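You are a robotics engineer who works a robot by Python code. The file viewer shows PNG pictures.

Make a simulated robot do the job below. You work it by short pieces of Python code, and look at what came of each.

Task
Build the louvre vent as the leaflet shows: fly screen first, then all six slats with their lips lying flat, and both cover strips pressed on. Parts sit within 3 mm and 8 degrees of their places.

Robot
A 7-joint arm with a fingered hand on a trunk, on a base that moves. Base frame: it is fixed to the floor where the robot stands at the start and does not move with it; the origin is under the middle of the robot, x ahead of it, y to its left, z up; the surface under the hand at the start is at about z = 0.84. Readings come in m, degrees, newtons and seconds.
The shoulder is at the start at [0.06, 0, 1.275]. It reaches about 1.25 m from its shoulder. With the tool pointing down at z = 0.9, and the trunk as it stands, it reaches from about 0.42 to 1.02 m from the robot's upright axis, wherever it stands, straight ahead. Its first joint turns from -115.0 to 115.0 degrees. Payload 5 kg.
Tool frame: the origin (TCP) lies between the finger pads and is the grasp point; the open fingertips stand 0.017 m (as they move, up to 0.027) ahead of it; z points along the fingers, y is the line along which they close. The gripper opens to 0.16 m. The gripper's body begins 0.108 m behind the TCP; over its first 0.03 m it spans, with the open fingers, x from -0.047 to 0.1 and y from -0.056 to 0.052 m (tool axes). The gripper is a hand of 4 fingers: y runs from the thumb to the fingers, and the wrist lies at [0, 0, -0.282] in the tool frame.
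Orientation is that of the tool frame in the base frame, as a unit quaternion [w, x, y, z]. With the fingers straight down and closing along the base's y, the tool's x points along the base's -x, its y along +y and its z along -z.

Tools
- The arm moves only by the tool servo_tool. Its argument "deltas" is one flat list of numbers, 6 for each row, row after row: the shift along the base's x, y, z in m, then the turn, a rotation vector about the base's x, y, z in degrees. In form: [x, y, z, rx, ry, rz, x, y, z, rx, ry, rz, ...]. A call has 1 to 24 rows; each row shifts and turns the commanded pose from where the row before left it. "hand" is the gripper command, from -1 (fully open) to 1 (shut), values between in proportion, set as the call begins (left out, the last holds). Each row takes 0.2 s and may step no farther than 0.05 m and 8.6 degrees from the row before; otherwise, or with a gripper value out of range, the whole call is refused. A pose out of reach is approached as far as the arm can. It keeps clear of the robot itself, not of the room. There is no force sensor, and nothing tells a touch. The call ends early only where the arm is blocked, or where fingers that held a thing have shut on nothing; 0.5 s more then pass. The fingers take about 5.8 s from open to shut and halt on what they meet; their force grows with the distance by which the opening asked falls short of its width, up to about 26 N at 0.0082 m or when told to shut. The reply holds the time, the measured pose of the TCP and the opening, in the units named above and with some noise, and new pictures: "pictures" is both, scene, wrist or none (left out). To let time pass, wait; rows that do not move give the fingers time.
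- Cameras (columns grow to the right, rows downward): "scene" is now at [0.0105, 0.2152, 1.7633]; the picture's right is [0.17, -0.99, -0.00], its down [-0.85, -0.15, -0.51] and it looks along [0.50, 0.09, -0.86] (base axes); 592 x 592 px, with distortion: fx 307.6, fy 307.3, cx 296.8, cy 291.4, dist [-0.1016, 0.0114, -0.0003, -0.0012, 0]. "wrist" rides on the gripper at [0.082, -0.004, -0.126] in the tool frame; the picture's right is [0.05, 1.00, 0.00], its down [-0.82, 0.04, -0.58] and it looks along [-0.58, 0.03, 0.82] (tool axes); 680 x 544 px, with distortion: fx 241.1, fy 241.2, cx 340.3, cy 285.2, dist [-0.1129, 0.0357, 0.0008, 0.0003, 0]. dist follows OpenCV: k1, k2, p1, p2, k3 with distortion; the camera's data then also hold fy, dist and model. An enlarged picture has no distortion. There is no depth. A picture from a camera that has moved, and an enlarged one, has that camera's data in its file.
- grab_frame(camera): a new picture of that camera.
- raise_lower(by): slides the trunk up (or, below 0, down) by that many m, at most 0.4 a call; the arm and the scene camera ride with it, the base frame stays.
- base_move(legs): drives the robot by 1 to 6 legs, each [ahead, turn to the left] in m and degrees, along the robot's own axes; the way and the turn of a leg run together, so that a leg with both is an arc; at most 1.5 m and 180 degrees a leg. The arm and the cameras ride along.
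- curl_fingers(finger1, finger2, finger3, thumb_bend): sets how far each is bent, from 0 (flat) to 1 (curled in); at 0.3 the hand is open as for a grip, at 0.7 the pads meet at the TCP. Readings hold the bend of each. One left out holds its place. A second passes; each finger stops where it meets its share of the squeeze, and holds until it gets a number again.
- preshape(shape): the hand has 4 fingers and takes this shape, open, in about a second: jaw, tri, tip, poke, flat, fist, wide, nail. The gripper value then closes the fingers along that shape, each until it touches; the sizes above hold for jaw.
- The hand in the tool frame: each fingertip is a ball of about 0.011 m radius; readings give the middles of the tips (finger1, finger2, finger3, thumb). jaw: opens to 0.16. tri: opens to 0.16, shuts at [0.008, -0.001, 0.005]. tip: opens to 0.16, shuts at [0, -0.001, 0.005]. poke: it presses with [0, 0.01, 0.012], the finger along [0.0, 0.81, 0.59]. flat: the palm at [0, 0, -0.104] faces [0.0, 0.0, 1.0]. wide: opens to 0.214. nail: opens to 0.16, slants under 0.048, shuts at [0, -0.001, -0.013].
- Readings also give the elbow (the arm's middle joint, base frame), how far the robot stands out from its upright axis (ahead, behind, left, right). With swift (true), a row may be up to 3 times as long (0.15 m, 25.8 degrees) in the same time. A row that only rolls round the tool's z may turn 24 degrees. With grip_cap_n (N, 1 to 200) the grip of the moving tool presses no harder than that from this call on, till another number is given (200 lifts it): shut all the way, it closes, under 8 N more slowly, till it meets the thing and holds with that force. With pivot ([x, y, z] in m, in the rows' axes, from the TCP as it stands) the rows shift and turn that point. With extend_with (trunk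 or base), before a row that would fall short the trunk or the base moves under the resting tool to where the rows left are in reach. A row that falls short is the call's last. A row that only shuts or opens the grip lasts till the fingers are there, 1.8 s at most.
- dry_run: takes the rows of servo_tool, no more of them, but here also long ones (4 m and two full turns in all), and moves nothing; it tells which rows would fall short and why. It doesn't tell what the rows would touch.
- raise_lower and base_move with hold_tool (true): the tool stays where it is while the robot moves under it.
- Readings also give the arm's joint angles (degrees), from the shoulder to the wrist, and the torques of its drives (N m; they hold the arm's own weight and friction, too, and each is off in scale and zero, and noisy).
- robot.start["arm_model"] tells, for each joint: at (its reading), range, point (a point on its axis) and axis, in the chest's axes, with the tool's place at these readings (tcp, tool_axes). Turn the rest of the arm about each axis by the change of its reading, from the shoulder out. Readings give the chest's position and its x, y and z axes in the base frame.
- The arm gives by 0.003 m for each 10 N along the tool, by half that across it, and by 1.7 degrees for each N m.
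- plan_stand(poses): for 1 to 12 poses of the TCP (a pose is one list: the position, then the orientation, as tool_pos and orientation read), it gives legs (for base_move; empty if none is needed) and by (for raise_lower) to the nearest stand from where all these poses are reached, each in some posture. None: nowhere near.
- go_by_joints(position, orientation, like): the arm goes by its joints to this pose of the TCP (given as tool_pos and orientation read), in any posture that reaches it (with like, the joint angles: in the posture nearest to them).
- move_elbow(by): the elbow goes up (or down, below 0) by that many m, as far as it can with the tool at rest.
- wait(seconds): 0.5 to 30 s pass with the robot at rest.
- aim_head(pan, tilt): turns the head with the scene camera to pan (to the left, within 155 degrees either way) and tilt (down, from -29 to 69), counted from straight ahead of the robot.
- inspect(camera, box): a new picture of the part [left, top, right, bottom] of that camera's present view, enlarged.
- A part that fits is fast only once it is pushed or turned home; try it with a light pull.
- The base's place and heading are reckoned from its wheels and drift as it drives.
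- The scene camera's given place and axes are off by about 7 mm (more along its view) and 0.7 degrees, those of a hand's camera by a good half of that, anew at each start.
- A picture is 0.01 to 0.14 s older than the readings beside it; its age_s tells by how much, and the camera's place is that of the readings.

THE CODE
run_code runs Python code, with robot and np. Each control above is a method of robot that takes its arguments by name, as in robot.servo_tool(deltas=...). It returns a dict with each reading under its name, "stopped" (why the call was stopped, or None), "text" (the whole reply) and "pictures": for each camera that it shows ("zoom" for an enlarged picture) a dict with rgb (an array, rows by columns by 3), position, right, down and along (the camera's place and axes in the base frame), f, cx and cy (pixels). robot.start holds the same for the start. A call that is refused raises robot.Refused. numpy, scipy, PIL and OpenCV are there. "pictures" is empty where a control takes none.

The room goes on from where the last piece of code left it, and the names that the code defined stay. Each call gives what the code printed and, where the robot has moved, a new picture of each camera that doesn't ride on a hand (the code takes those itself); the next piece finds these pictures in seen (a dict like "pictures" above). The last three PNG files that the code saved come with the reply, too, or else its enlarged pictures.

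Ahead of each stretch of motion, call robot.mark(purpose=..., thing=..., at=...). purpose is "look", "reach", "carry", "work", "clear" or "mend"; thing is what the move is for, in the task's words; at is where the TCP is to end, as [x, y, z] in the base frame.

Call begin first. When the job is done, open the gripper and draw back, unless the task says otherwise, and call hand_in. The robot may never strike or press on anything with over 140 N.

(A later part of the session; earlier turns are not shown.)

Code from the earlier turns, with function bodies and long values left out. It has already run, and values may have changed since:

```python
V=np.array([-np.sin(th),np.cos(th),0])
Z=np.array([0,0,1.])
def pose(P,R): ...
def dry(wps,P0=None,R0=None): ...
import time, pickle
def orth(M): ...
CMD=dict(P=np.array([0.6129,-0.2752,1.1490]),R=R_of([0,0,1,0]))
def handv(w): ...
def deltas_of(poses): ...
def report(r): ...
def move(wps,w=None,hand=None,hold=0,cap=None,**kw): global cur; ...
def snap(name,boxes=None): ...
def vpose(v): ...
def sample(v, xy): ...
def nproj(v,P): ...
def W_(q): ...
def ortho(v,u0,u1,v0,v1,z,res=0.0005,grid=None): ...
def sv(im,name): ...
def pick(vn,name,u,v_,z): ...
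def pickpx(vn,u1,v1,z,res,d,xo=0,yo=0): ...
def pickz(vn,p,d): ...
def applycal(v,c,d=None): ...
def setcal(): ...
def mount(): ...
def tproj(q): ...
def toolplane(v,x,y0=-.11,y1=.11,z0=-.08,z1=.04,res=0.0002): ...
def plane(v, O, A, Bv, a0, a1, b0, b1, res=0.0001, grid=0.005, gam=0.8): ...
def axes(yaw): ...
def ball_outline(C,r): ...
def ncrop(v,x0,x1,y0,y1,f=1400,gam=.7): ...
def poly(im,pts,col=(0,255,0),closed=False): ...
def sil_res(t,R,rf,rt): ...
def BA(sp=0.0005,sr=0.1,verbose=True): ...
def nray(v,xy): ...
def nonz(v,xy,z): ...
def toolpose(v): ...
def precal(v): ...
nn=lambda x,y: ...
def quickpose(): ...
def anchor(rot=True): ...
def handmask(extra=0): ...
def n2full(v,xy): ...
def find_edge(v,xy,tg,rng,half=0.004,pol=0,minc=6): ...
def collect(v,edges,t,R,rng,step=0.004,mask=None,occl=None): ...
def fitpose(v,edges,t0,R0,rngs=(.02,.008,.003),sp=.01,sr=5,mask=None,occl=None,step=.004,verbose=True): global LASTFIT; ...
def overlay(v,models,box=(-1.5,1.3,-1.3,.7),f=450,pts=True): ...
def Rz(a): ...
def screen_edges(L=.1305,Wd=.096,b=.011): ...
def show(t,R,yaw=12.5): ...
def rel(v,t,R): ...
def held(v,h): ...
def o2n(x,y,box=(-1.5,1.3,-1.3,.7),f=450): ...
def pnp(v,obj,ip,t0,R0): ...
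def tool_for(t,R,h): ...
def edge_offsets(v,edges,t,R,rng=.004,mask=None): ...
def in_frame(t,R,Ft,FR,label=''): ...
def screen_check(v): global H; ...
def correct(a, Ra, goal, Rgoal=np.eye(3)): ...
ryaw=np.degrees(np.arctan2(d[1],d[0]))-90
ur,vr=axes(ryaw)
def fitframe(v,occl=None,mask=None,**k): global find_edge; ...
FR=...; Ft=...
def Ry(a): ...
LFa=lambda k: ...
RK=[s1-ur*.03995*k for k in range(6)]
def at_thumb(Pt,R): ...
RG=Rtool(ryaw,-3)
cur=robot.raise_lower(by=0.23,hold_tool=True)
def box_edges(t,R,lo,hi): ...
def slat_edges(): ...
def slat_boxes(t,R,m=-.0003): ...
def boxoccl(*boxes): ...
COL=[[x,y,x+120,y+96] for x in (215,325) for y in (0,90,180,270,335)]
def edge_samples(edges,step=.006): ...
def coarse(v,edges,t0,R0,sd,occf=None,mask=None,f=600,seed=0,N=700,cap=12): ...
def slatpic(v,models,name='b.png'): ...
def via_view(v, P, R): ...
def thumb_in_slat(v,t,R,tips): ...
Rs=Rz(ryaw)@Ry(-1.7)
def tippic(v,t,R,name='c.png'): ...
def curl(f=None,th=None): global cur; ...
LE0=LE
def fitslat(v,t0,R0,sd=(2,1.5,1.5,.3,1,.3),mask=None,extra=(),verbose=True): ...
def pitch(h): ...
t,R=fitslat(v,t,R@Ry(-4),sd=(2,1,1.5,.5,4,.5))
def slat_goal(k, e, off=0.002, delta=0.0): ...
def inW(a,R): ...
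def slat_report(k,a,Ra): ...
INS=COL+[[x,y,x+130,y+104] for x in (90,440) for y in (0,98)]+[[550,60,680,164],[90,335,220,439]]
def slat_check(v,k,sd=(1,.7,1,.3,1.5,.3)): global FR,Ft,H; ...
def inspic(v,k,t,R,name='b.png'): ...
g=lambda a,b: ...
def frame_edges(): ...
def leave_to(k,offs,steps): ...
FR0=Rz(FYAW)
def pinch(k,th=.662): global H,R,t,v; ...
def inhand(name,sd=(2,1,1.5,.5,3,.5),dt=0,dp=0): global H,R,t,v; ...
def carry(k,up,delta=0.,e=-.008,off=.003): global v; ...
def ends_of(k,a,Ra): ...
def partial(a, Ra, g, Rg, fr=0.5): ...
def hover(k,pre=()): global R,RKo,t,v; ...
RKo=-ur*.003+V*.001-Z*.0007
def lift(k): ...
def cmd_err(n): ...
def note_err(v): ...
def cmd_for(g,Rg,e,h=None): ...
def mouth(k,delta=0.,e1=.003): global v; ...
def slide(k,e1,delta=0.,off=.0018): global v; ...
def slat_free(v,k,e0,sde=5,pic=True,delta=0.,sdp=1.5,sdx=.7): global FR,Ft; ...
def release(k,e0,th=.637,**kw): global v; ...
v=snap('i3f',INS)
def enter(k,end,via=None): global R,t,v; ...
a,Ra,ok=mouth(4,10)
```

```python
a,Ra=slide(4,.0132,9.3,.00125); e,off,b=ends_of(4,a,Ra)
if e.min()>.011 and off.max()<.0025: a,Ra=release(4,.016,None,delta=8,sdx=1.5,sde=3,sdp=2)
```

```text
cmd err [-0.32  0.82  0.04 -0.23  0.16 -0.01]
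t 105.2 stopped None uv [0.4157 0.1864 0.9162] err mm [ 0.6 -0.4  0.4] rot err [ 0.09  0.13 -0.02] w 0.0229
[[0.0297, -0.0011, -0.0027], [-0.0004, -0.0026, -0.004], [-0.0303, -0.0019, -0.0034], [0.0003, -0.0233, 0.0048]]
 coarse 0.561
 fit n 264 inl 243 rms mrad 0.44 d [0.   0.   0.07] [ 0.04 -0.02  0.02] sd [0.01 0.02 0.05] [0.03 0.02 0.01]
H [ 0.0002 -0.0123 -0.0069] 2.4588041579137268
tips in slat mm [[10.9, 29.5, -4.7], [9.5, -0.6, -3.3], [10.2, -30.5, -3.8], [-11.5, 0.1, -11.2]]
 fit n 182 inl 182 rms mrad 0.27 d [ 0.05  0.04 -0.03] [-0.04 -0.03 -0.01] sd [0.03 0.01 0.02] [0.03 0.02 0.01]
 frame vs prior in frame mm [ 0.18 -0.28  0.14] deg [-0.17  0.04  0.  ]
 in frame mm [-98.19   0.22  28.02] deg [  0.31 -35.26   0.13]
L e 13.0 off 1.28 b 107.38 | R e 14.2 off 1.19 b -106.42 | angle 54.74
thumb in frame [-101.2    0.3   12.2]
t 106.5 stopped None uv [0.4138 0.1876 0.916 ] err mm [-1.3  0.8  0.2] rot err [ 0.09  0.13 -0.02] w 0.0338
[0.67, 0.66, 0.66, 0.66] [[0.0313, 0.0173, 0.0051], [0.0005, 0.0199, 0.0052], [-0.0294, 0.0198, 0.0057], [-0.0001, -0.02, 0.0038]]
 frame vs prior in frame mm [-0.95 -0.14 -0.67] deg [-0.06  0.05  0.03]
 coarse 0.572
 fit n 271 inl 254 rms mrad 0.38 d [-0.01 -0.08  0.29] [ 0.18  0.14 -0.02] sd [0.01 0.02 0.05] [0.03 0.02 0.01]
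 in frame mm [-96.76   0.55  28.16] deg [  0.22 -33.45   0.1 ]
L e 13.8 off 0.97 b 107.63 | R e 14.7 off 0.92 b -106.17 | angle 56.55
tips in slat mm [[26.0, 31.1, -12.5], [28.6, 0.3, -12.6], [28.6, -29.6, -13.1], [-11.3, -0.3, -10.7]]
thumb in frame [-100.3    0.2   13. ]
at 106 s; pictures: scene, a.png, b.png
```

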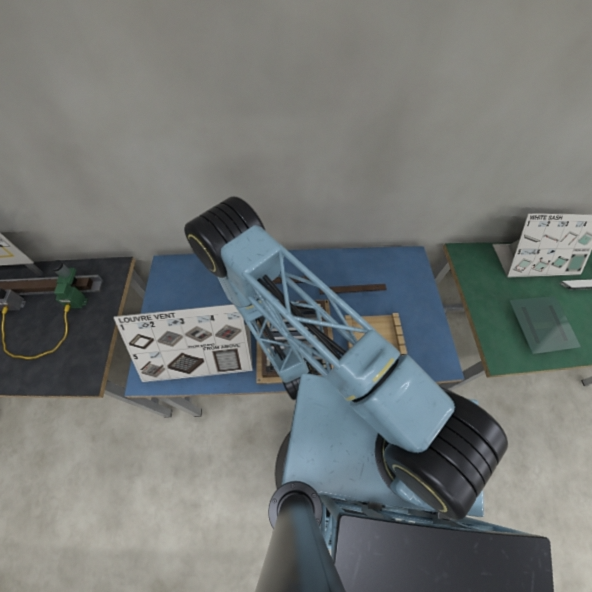

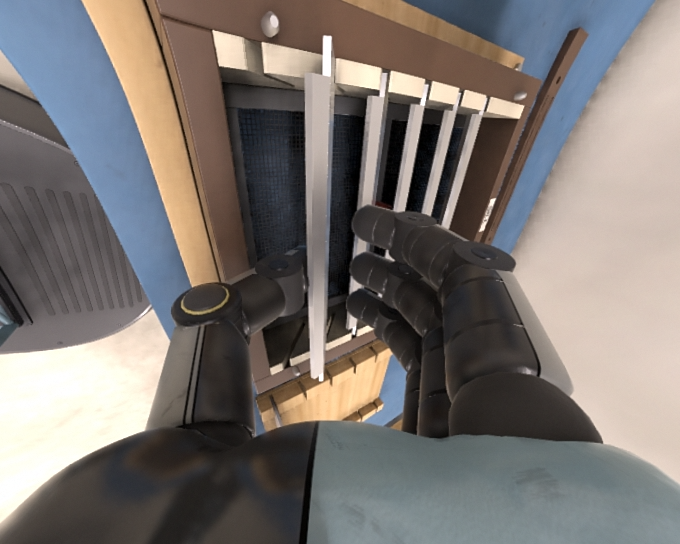

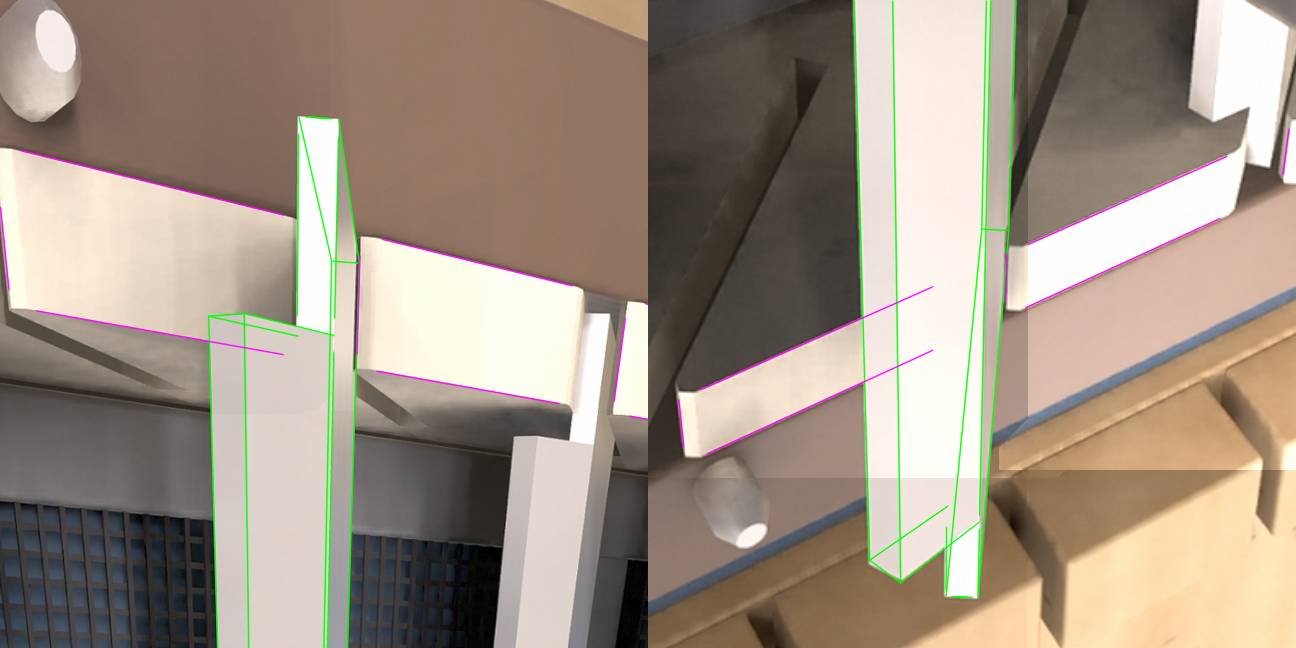

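```python
r=move([(CMD['P']+FR0@[-.007,-.018,-.001],CMD['R'],.007)],ease=False); print(cur['fingertips'])
v=snap('i4e',INS); precal(v); a,Ra=slat_free(v,4,.019,delta=6,sdx=1.5,sde=3,sdp=2)
```

```text
t 107.6 stopped None uv [0.4075 0.1682 0.915 ] err mm [-0.7 -0.6  0.2] rot err [ 0.08 -0.02 -0.02] w 0.0338
[[0.0313, 0.0173, 0.0051], [0.0005, 0.0199, 0.0052], [-0.0302, 0.0207, 0.0055], [-0.0001, -0.02, 0.0038]]
 frame vs prior in frame mm [-0.93 -0.25 -0.72] deg [-0.13  0.06 -0.02]
 coarse 0.53
 fit n 232 inl 221 rms mrad 0.45 d [-0.02  0.2  -0.26] [-0.23  0.07  0.02] sd [0.02 0.09 0.15] [0.12 0.02 0.02]
 in frame mm [-95.48   0.68  20.02] deg [ -0.16 -39.7   -0.01]
L e 21.9 off 0.84 b 107.46 | R e 21.3 off 1.06 b -106.34 | angle 50.30
tips in slat mm [[24.3, 12.0, -3.5], [26.8, -18.8, -4.1], [27.6, -49.5, -4.7], [-12.6, -19.4, 2.1]]
thumb in frame [-106.6  -18.7   13.6]
at 108 s; pictures: scene, a.png, b.png
```

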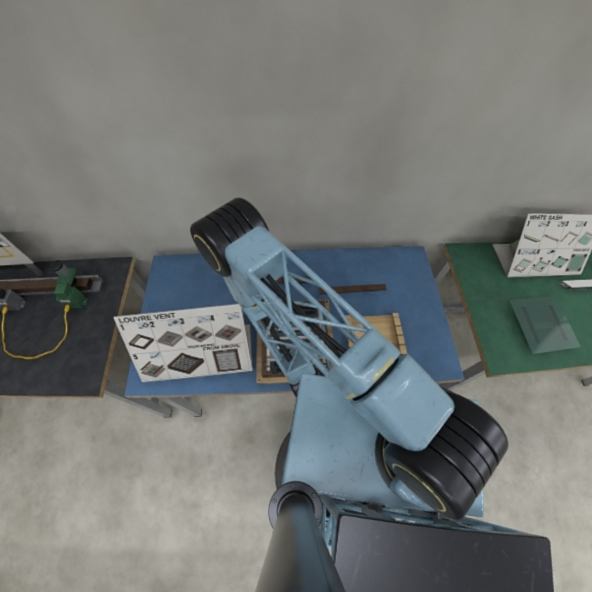

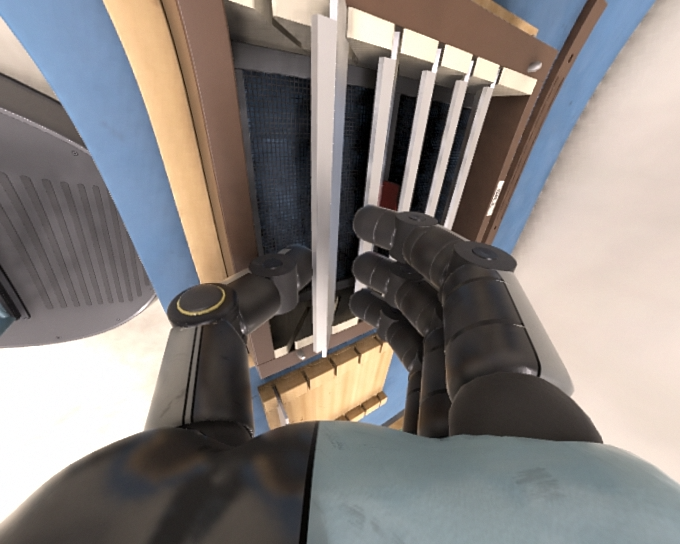

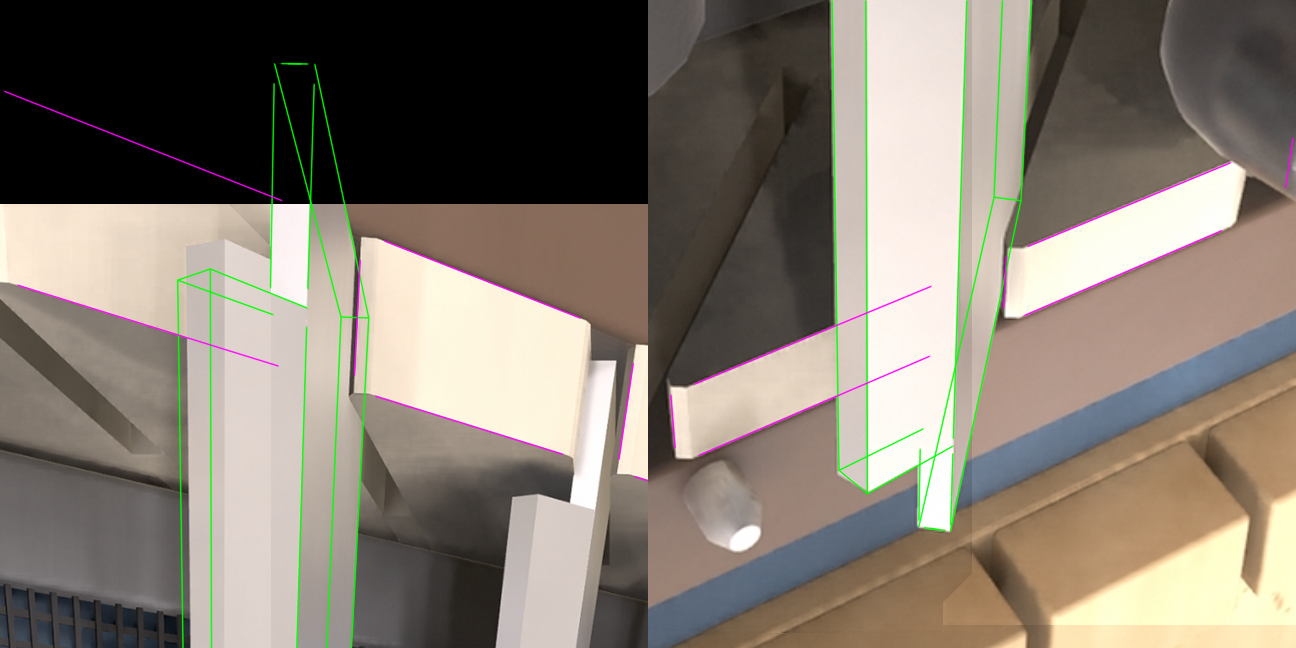

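```python
def slat_free(v,k,e0,sde=5,pic=True,delta=0.,sdp=1.5,sdx=.7,sdr=.3,sdy=.2):
    global Ft,FR
    t,R=inW(*slat_goal(k,e0,.0014,delta))
    Ft,FR=fitframe(v,occl=boxoccl(*slat_boxes(t,R,.003)),mask=handmask(12),verbose=False)
    a,Ra=slat_goal(k,e0,.0014,delta)
    t,R=fitslat(v,Ft+FR@a,FR@Ra,sd=(sdx,.8,sde,sdr,sdp,sdy),extra=[(Ft,FR,(-.15,.098,-.05),(.15,.13,-.008)),(Ft,FR,(-.15,-.13,-.05),(.15,-.098,-.008))])
    a,Ra=in_frame(t,R,Ft,FR); slat_report(k,a,Ra); thumb_in_slat(v,t,R,v['read']['fingertips'])
    P,Rt=toolpose(v); print('thumb in frame',np.round(FR.T@(P+Rt@np.array(v['read']['fingertips'][3])-Ft)*1000,1))
    if pic: inspic(v,k,t,R)
    return a,Ra
a,Ra=slat_free(v,4,.017,delta=8,sdx=.8,sde=1,sdp=1,sdr=.6,sdy=.3)
```

```text
frame vs prior in frame mm [-0.93 -0.25 -0.72] deg [-0.13  0.06 -0.02]
 coarse 0.499
 fit n 167 inl 166 rms mrad 0.35 d [-0.33  1.23 -1.53] [-1.2  -0.43  0.21] sd [0.03 0.21 0.12] [0.14 0.03 0.02]
 in frame mm [-95.7    0.93  20.24] deg [ -0.11 -39.78   0.03]
L e 21.4 off 0.88 b 107.76 | R e 21.1 off 1.15 b -106.04 | angle 50.22
tips in slat mm [[24.3, 11.8, -3.8], [26.8, -19.0, -4.4], [27.6, -49.7, -4.9], [-12.6, -19.7, 1.8]]
thumb in frame [-106.6  -18.7   13.6]
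at 108 s; pictures: b.png
```

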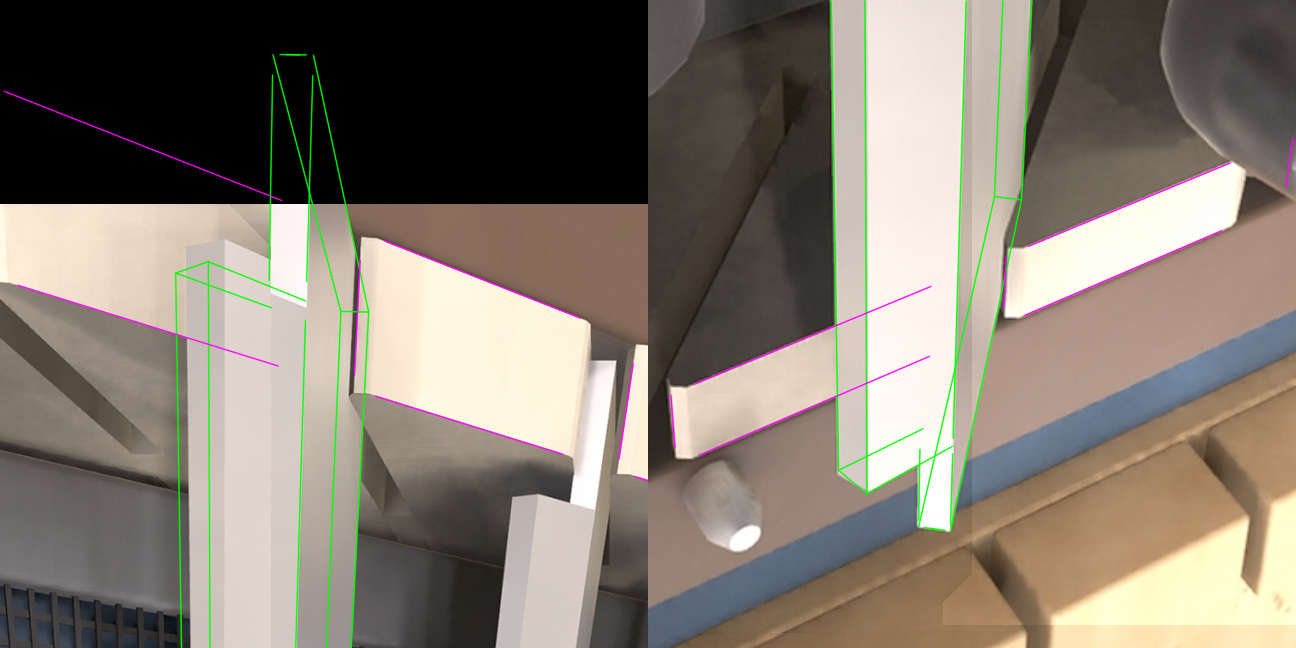

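```python
v=snap('i4e',INS); precal(v); a,Ra=slat_free(v,4,.021,delta=5,sdx=.8,sde=2,sdp=1); tippic(v,None,None)
```

```text
frame vs prior in frame mm [-0.95 -0.24 -0.71] deg [-0.14  0.05 -0.03]
 coarse 0.577
 fit n 249 inl 234 rms mrad 0.44 d [ 0.01 -0.13  0.21] [ 0.16 -0.03 -0.01] sd [0.02 0.05 0.08] [0.06 0.02 0.01]
 in frame mm [-95.7    0.39  20.42] deg [  0.2  -39.67   0.08]
L e 20.8 off 1.07 b 107.45 | R e 21.5 off 1.03 b -106.35 | angle 50.33
tips in slat mm [[24.2, 12.3, -4.0], [26.8, -18.5, -4.4], [27.5, -49.2, -4.8], [-12.7, -19.1, 1.7]]
thumb in frame [-106.5  -18.8   13.6]
at 108 s; pictures: a.png, b.png, c.png
```

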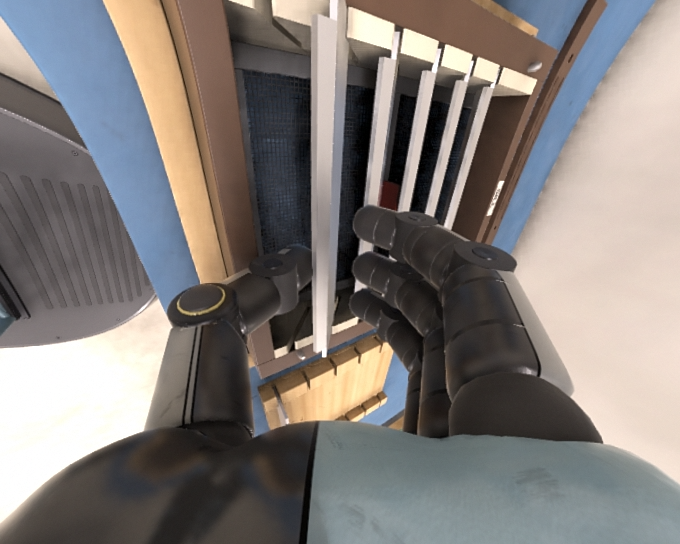

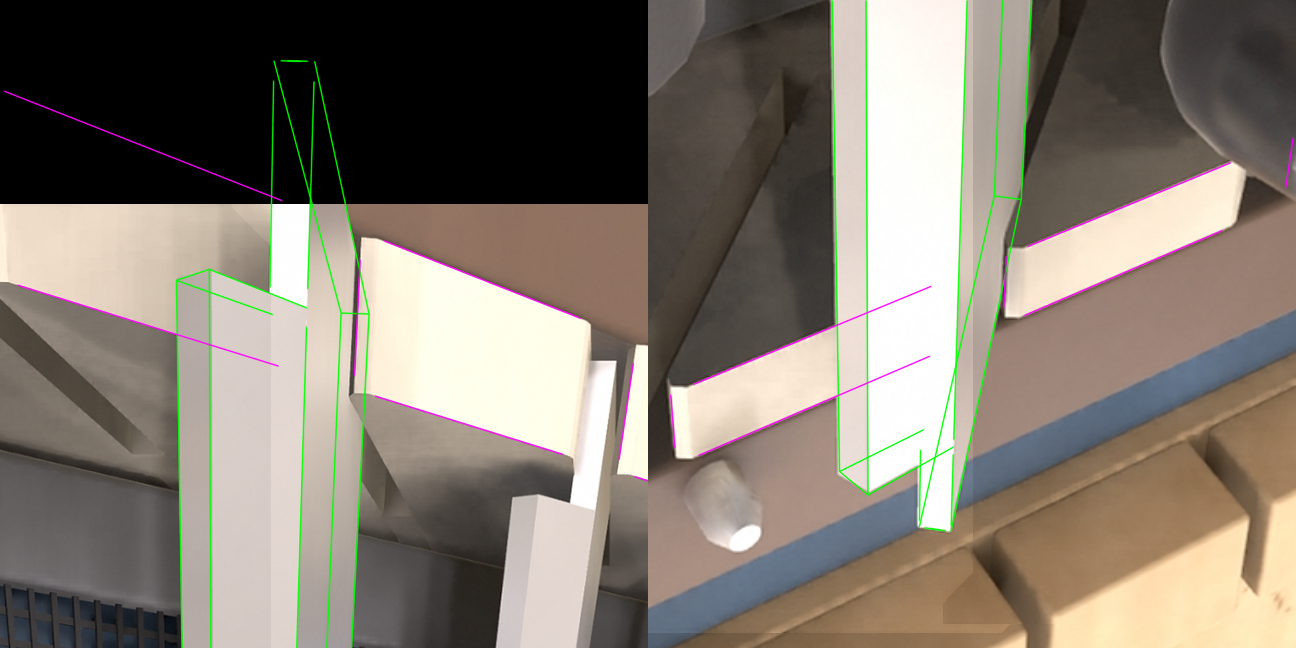

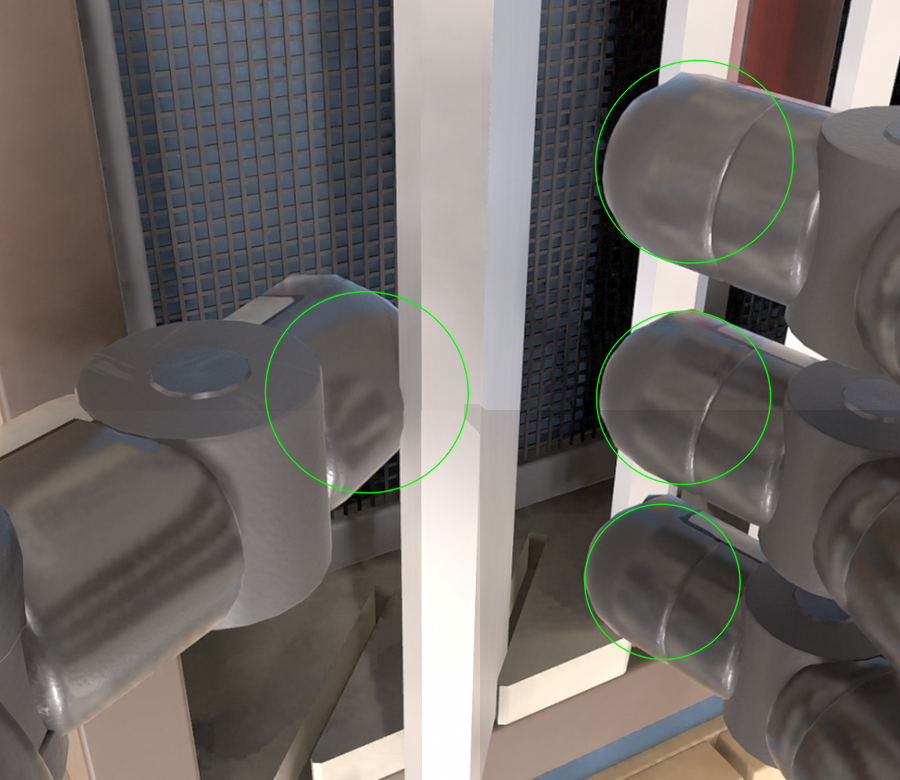

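```python
_snap=snap
def snap(name,boxes=None):
    robot.grab_frame(camera='wrist'); time.sleep(1.0); return _snap(name,boxes)
r=move([(CMD['P']+FR0@[-.011,-.018,.0005],CMD['R'],.007)],ease=False); print(cur['fingertips'])
v=snap('i4f',INS); precal(v); a,Ra=slat_free(v,4,.05,sde=3)
```

```text
t 109.3 stopped None uv [0.3965 0.1506 0.9144] err mm [-0.8 -0.2 -0.9] rot err [ 0.18  0.02 -0.07] w 0.0344
[[0.0313, 0.0173, 0.0051], [0.0005, 0.0199, 0.0052], [-0.0302, 0.0207, 0.0055], [0.0002, -0.021, 0.0039]]
 frame vs prior in frame mm [ 0.73 -1.06  1.23] deg [-0.17  0.06  0.14]
 coarse 0.4
 fit n 187 inl 166 rms mrad 0.42 d [2.08 8.26 8.12] [ 0.47  0.78 -0.29] sd [0.07 0.42 0.26] [0.18 0.03 0.04]
 in frame mm [-92.57   7.31  11.46] deg [  0.54 -46.1    0.15]
L e 28.9 off 2.08 b 114.63 | R e 30.9 off 1.86 b -99.16 | angle 43.90
tips in slat mm [[20.0, -11.6, 9.7], [22.5, -42.4, 9.2], [23.2, -73.1, 8.9], [-17.0, -42.6, 19.9]]
thumb in frame [-118.4  -35.5   12.7]
at 109 s; pictures: scene, a.png, b.png
```

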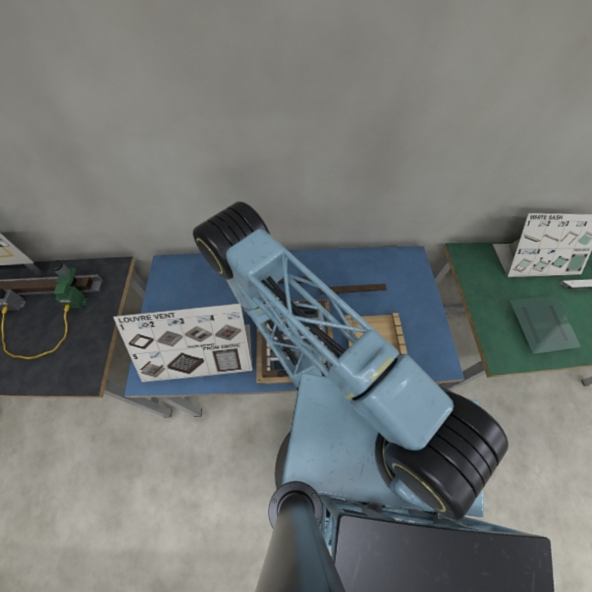

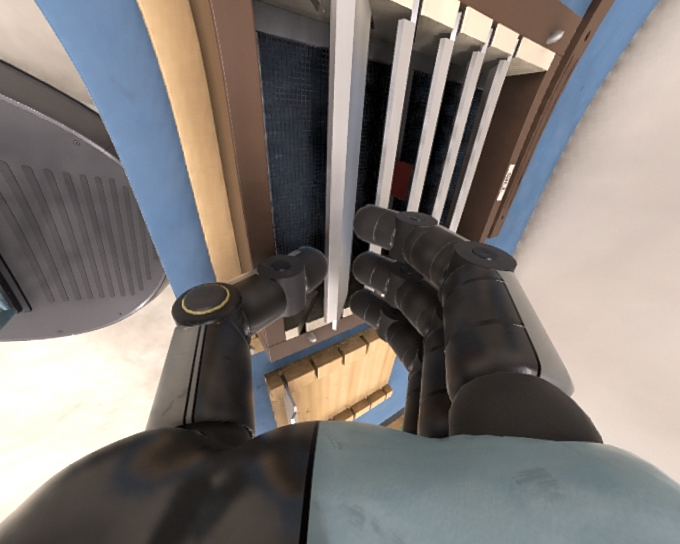

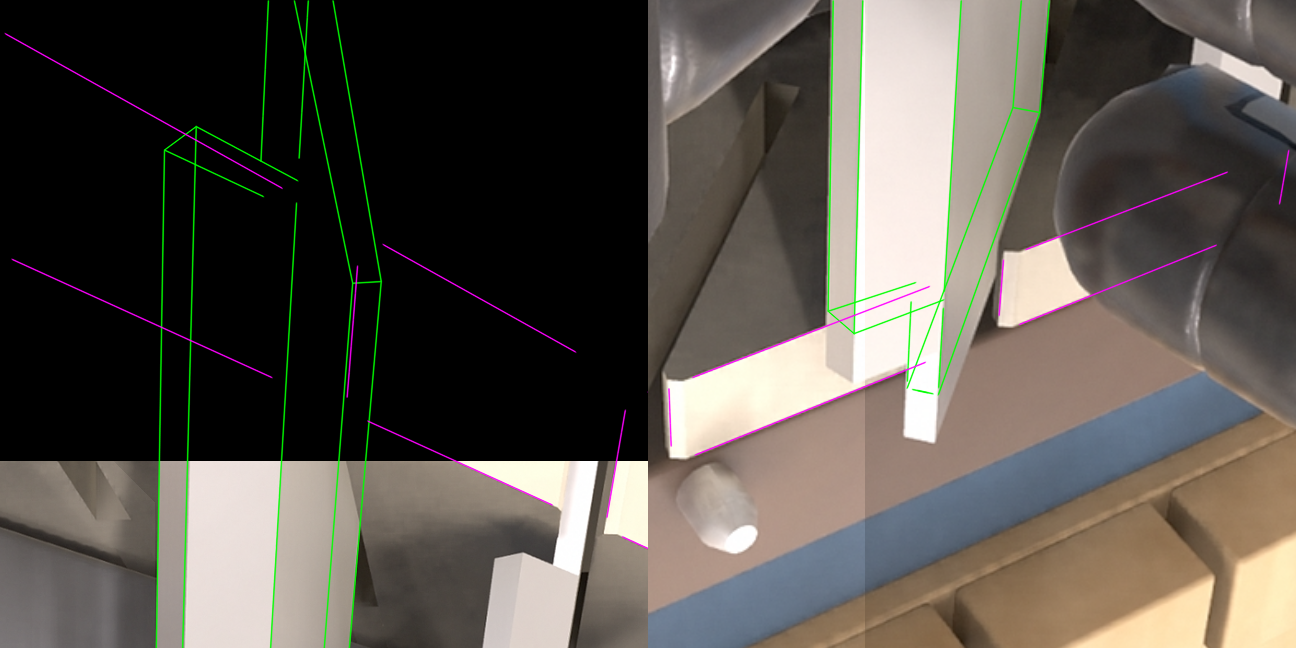

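```python
v=snap('i4f',INS); precal(v); a,Ra=slat_free(v,4,.029,sde=2,delta=-1.5,sdp=1,sdr=.5); tippic(v,None,None)
```

```text
frame vs prior in frame mm [ 0.83 -1.03  1.23] deg [-0.21  0.05  0.14]
 coarse 0.598
 fit n 224 inl 197 rms mrad 0.35 d [0.35 1.73 1.53] [ 0.04  0.08 -0.01] sd [0.06 0.33 0.26] [0.11 0.03 0.03]
 in frame mm [-92.81   1.65  11.68] deg [  0.34 -46.07   0.08]
L e 28.9 off 2.03 b 108.81 | R e 30.2 off 1.85 b -104.98 | angle 43.93
tips in slat mm [[19.9, -6.1, 9.4], [22.4, -36.9, 8.8], [23.1, -67.6, 8.3], [-17.1, -37.1, 19.4]]
thumb in frame [-118.5  -35.5   12.6]
at 109 s; pictures: a.png, b.png, c.png
```

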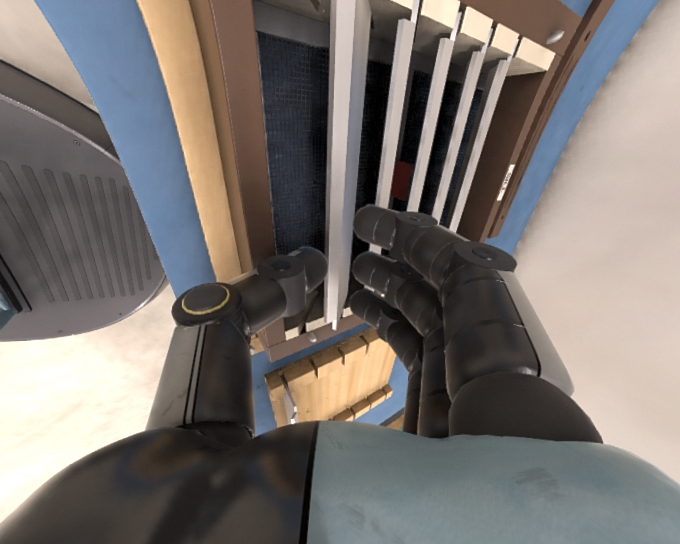

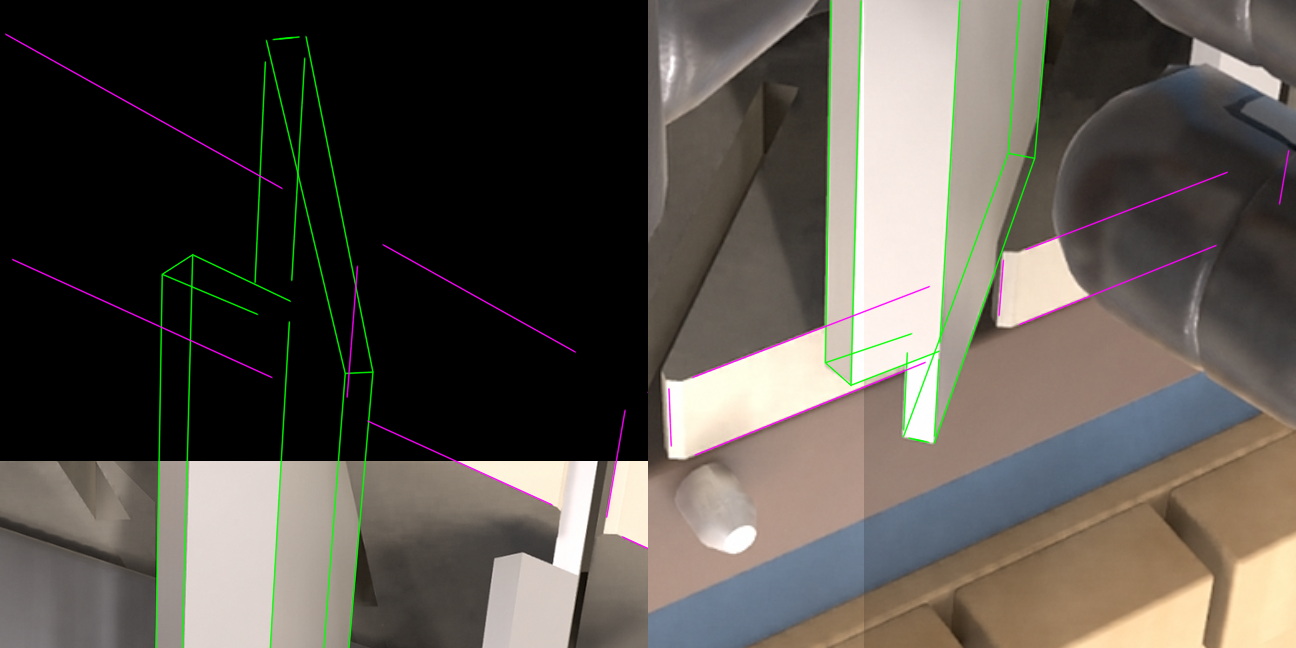

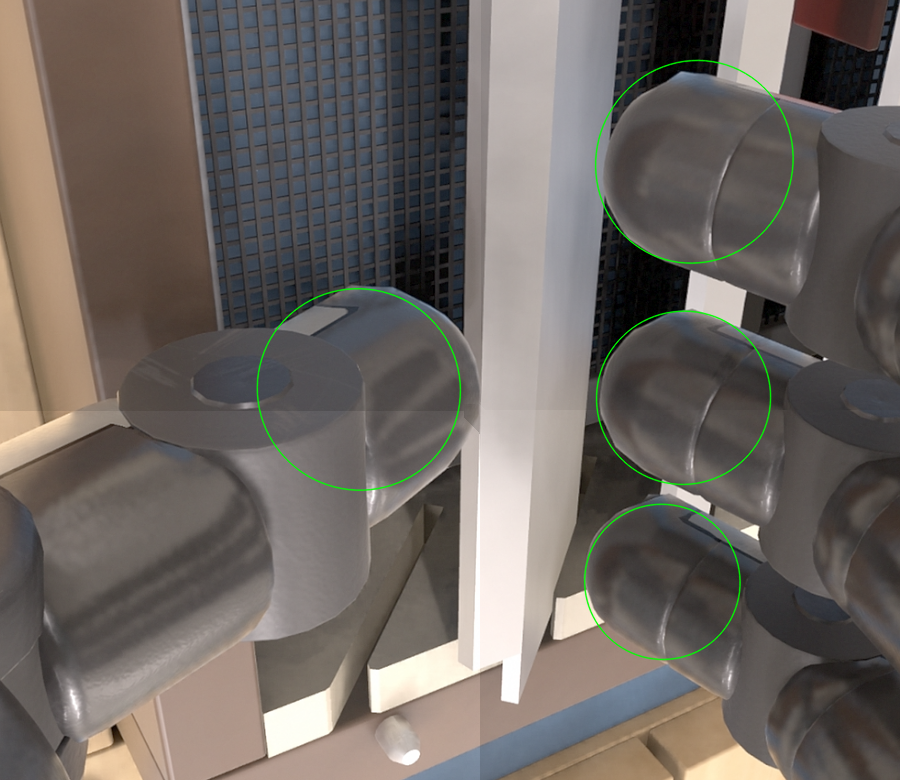

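```python
P0=CMD['P'].copy()
robot.mark(purpose='work',thing='slat',at=[float(x) for x in P0+FR0@[.012,.006,-.005]])
r=move([(P0+FR0@[.005,.004,0],CMD['R'],.007),(P0+FR0@[.012,.006,-.005],CMD['R'],.005)],ease=False); print(cur['fingertips'])
v=snap('i4g',INS); precal(v); a,Ra=slat_free(v,4,.05,sde=3)
```

```text
t 110.3 stopped None uv [0.4078 0.1574 0.9105] err mm [-1.4  0.6  0.2] rot err [ 0.09  0.13 -0.02] w 0.0358
[[0.0298, 0.0204, 0.0058], [-0.0002, 0.0212, 0.0063], [-0.0302, 0.0207, 0.0055], [0.0002, -0.021, 0.0039]]
 frame vs prior in frame mm [-0.11 -1.51 -0.47] deg [-0.15  0.05  0.1 ]
 coarse 0.596
 fit n 240 inl 231 rms mrad 0.48 d [-0.02 -0.05  0.07] [ 0.09 -0.01 -0.06] sd [0.03 0.1  0.15] [0.13 0.03 0.03]
 in frame mm [-77.42   0.45  -3.43] deg [  0.35 -44.69   0.14]
L e 50.5 off 1.07 b 107.64 | R e 51.8 off 1.03 b -106.16 | angle 45.31
tips in slat mm [[27.9, 0.3, 18.2], [28.6, -29.7, 17.7], [28.3, -59.7, 18.7], [-12.2, -29.2, 28.8]]
thumb in frame [-106.2  -29.     8.3]
at 110 s; pictures: scene, a.png, b.png
```

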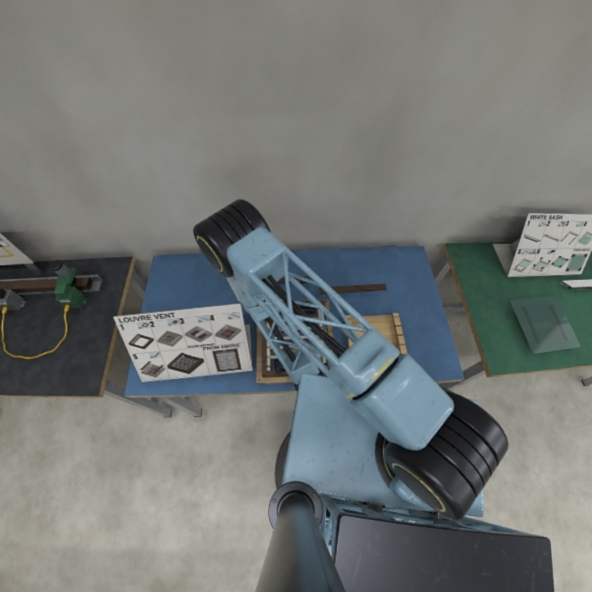

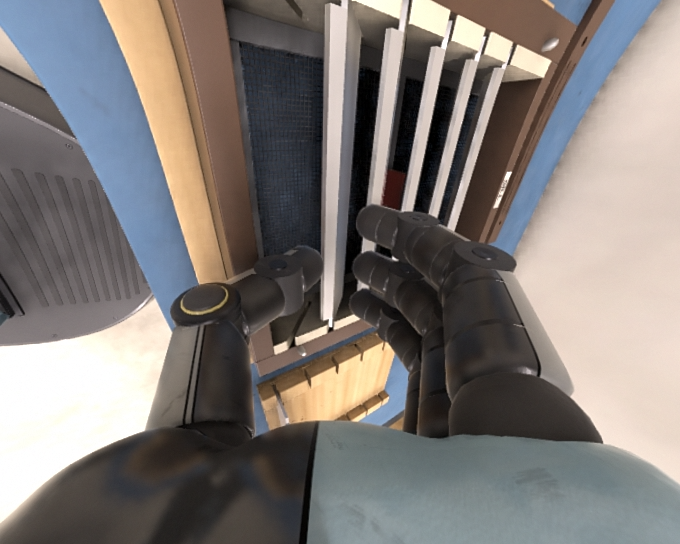

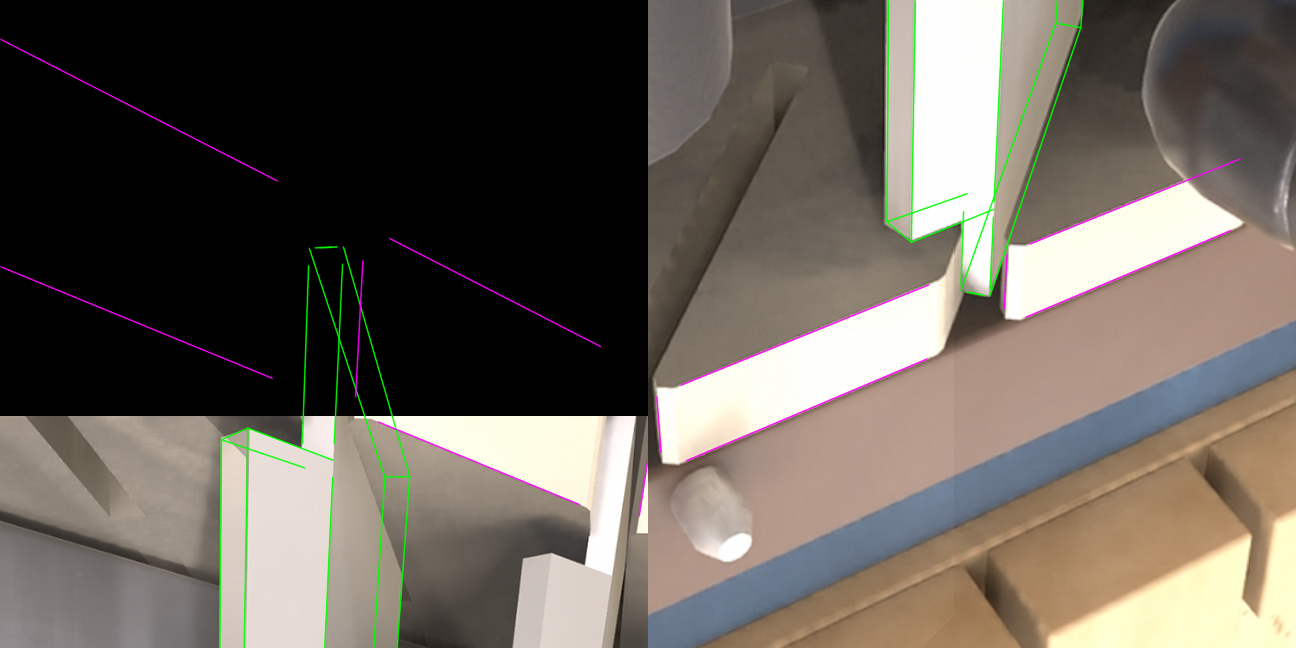

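```python
robot.mark(purpose='clear',thing='slat',at=[float(x) for x in CMD['P']+FR0@[-.008,-.012,.028]])
r=move([(CMD['P']+FR0@[-.008,-.012,.028],CMD['R'],.015)],ease=False)
THUMB=np.array([0,-.026,.004]); k=5
Ph,Rh=at_thumb(RK[k]+RKo-ur*.023+Z*.029,RG)
robot.mark(purpose='reach',thing='slat',at=[float(x) for x in at_thumb(RK[k]-ur*.018-Z*.006,RG)[0]])
wps=[(Ph+V*.06+Z*.012,RG),(Ph,Rh)]; d=dry(wps,CMD['P'],CMD['R']); assert d.startswith('every'),d
r=move(wps,step=.04,blend=.8,w=.027); print(r['joint angles'],r['fingertips'])
v=snap('g5',COL); precal(v); t,R=fitslat(v,RK[k]+RKo,Rs,sd=(2.5,1.5,1.2,.3,.5,.3)); a,Ra=in_frame(t,R,RK[k],Rz(ryaw),'slat vs prior'); slatpic(v,[(LE0,t,R,(0,255,0))]); tippic(v,t,R)
if (np.abs(LASTFIT[1])<.0012).sum()>215 and np.abs(a).max()<.005 and abs(r['fingertips'][3][1]+.026)<.0015:
    q=enter(5,(-.017,0,-.0065))
```

```text
t 111.3 stopped None uv [0.4019 0.1455 0.939 ] err mm [0.6 0.7 0.7] rot err [ 0.09  0.13 -0.02] w 0.0358
t 113.5 stopped None uv [ 0.3695 -0.132   0.9233] err mm [-1.7  1.5  1.5] rot err [0.11 0.01 0.35] w 0.0273
[-9.6, 70.7, -14.5, 133.5, -33.9, -24.4, 22.3] [[0.0302, 0.0238, 0.0056], [0.0003, 0.0242, 0.0058], [-0.0299, 0.0235, 0.006], [-0.0001, -0.0254, 0.004]]
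 coarse 0.608
 fit n 282 inl 279 rms mrad 0.45 d [ 0.06 -0.04  0.1 ] [0.02 0.06 0.03] sd [0.01 0.02 0.09] [0.05 0.02 0.01]
slat vs prior in frame mm [-1.55  0.56 -0.36] deg [ 0.05 -1.62 -0.17]
t 114.8 stopped None uv [ 0.3773 -0.1347  0.8852] err mm [-0.6  0.7 -0.2] rot err [0.03 0.1  0.19] w 0.0273
 coarse 0.593
 fit n 282 inl 261 rms mrad 0.45 d [ 0.   -0.08  0.19] [ 0.12 -0.19 -0.01] sd [0.01 0.02 0.04] [0.03 0.02 0.01]
tips in slat mm [[32.4, 28.7, -12.2], [32.9, -1.2, -12.4], [32.3, -31.4, -12.4], [-16.4, -1.8, -6.5]]
at 115 s; pictures: scene, a.png, b.png, c.png
```

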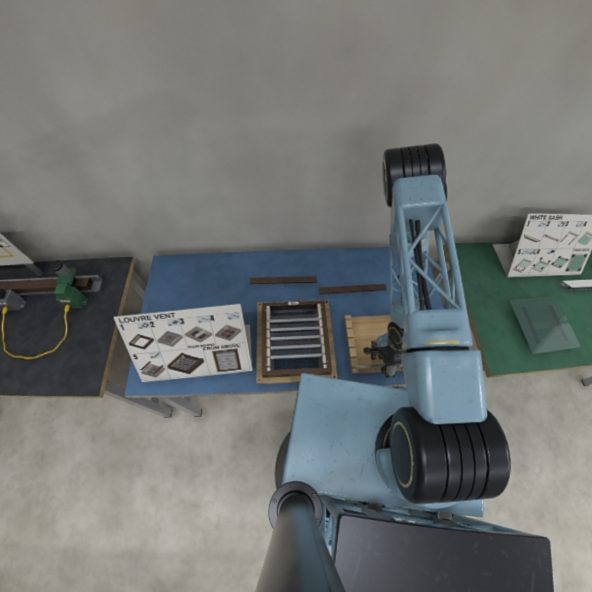

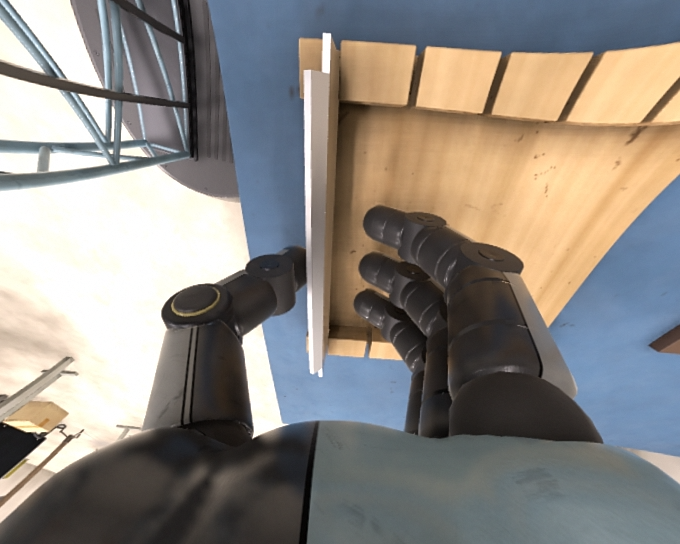

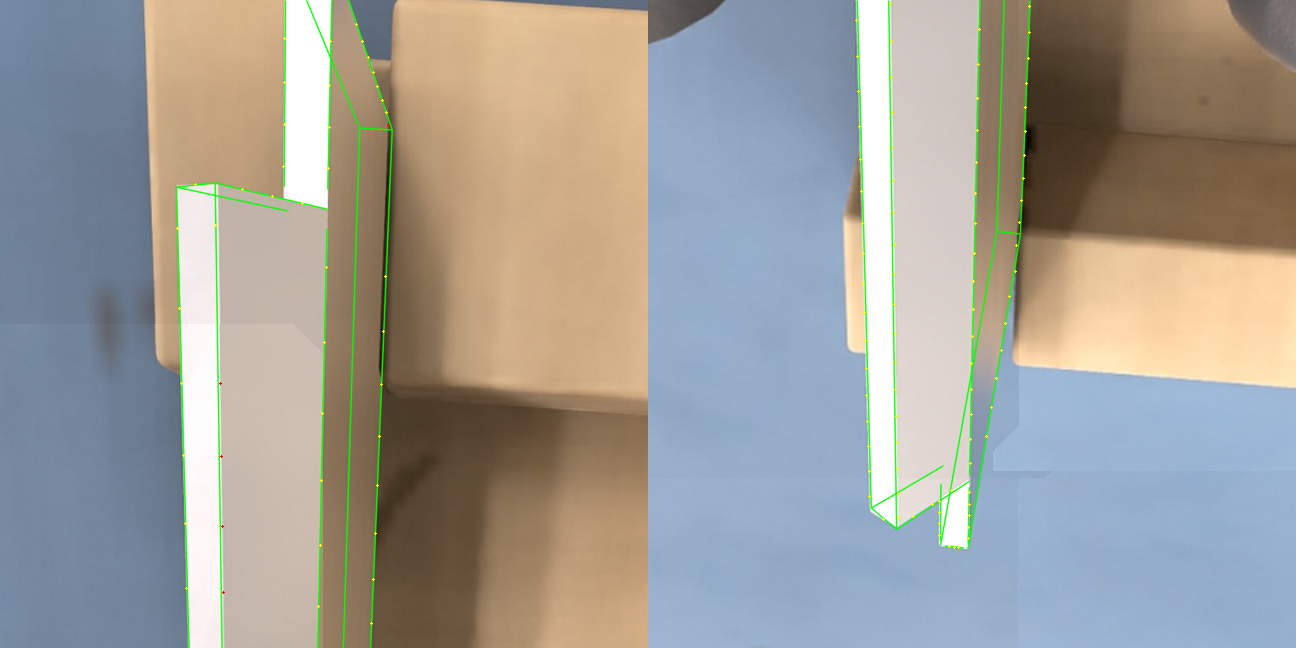

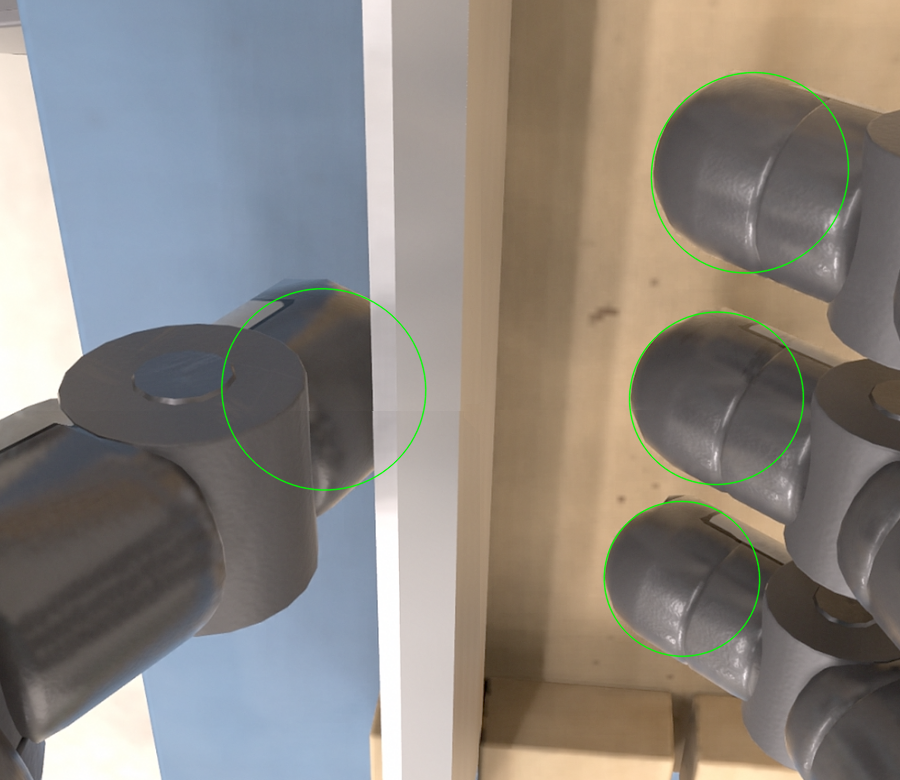

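```python
q=pinch(5)
if lift(5):
    a,Ra=carry(5,.039,delta=19,e=-.005,off=.0055)
```

```text
t 116.1 stopped None uv [ 0.3776 -0.135   0.8851] err mm [-0.2  0.4 -0.3] rot err [-0.08 -0.14  0.1 ] w 0.0248
[0.74, 0.74, 0.74, 0.66] [[0.0303, 0.0044, -0.0025], [-0.0003, 0.0033, -0.0022], [-0.0303, 0.0035, -0.002], [-0.0003, -0.0204, 0.0038]]
 coarse 0.583
 fit n 270 inl 249 rms mrad 0.47 d [-0.02 -0.04  0.1 ] [ 0.05 -0.28 -0.03] sd [0.01 0.02 0.05] [0.03 0.02 0.01]
slat vs prior in frame mm [ 1.6   0.4  -0.09] deg [ 0.13  1.45 -0.1 ]
tips in slat mm [[11.6, 28.3, -1.8], [10.6, -2.3, -2.0], [10.9, -32.3, -2.2], [-13.3, -2.4, -7.4]]
[ 0.002  -0.0073 -0.004 ] 1.4366627105869407
t 117.3 stopped None uv [ 0.3797 -0.134   0.9167] err mm [-0.6  1.4  1.3] rot err [-0.17 -0.21  0.11] w 0.0234
[[0.0302, -0.0007, -0.006], [-0.0007, -0.0011, -0.0058], [-0.0304, -0.0025, -0.0055], [0.0002, -0.0229, 0.0051]]
 coarse 0.556
 fit n 263 inl 237 rms mrad 0.48 d [ 0.06 -0.13  0.31] [ 0.21  0.07 -0.01] sd [0.01 0.02 0.04] [0.03 0.02 0.01]
tips in slat mm [[11.2, 28.3, -2.5], [10.9, -2.6, -2.6], [9.6, -32.3, -2.8], [-11.7, -1.8, -11.6]]
[ 0.002  -0.0122 -0.0075] 4.871531143517341
every row is in reach
t 120.7 stopped None uv [0.3746 0.186  0.9335] err mm [0.3 0.7 1.2] rot err [-0.01  0.08  0.02] w 0.0236
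[[0.0302, -0.0007, -0.006], [-0.0007, -0.0011, -0.0058], [-0.0304, -0.0025, -0.0055], [0.0002, -0.0229, 0.0051]] [-55.9, 72.4, -0.5, 138.0, 19.0, -47.6, 27.9] [0.4113 0.3208 1.6143]
 coarse 0.534
 fit n 253 inl 227 rms mrad 0.43 d [ 0.04 -0.06  0.25] [ 0.04 -0.09 -0.  ] sd [0.01 0.02 0.04] [0.03 0.02 0.01]
H [ 0.002  -0.0122 -0.0076] 4.797042387210599
tips in slat mm [[11.2, 28.3, -2.6], [11.0, -2.6, -2.7], [9.7, -32.3, -2.8], [-11.7, -1.8, -11.7]]
 fit n 162 inl 158 rms mrad 0.24 d [0.01 0.02 0.02] [-0.02 -0.01  0.  ] sd [0.06 0.01 0.05] [0.04 0.03 0.01]
 frame vs prior in frame mm [-0.36 -0.6  -1.18] deg [-0.06  0.02  0.19]
 in frame mm [-137.63    2.18   48.85] deg [ -0.04 -25.97  -0.22]
L e -4.5 off 7.43 b 109.01 | R e -5.0 off 6.81 b -104.79 | angle 64.03
thumb in frame [-143.     0.4   33.2]
at 121 s; pictures: scene, c.png, a.png, b.png
```

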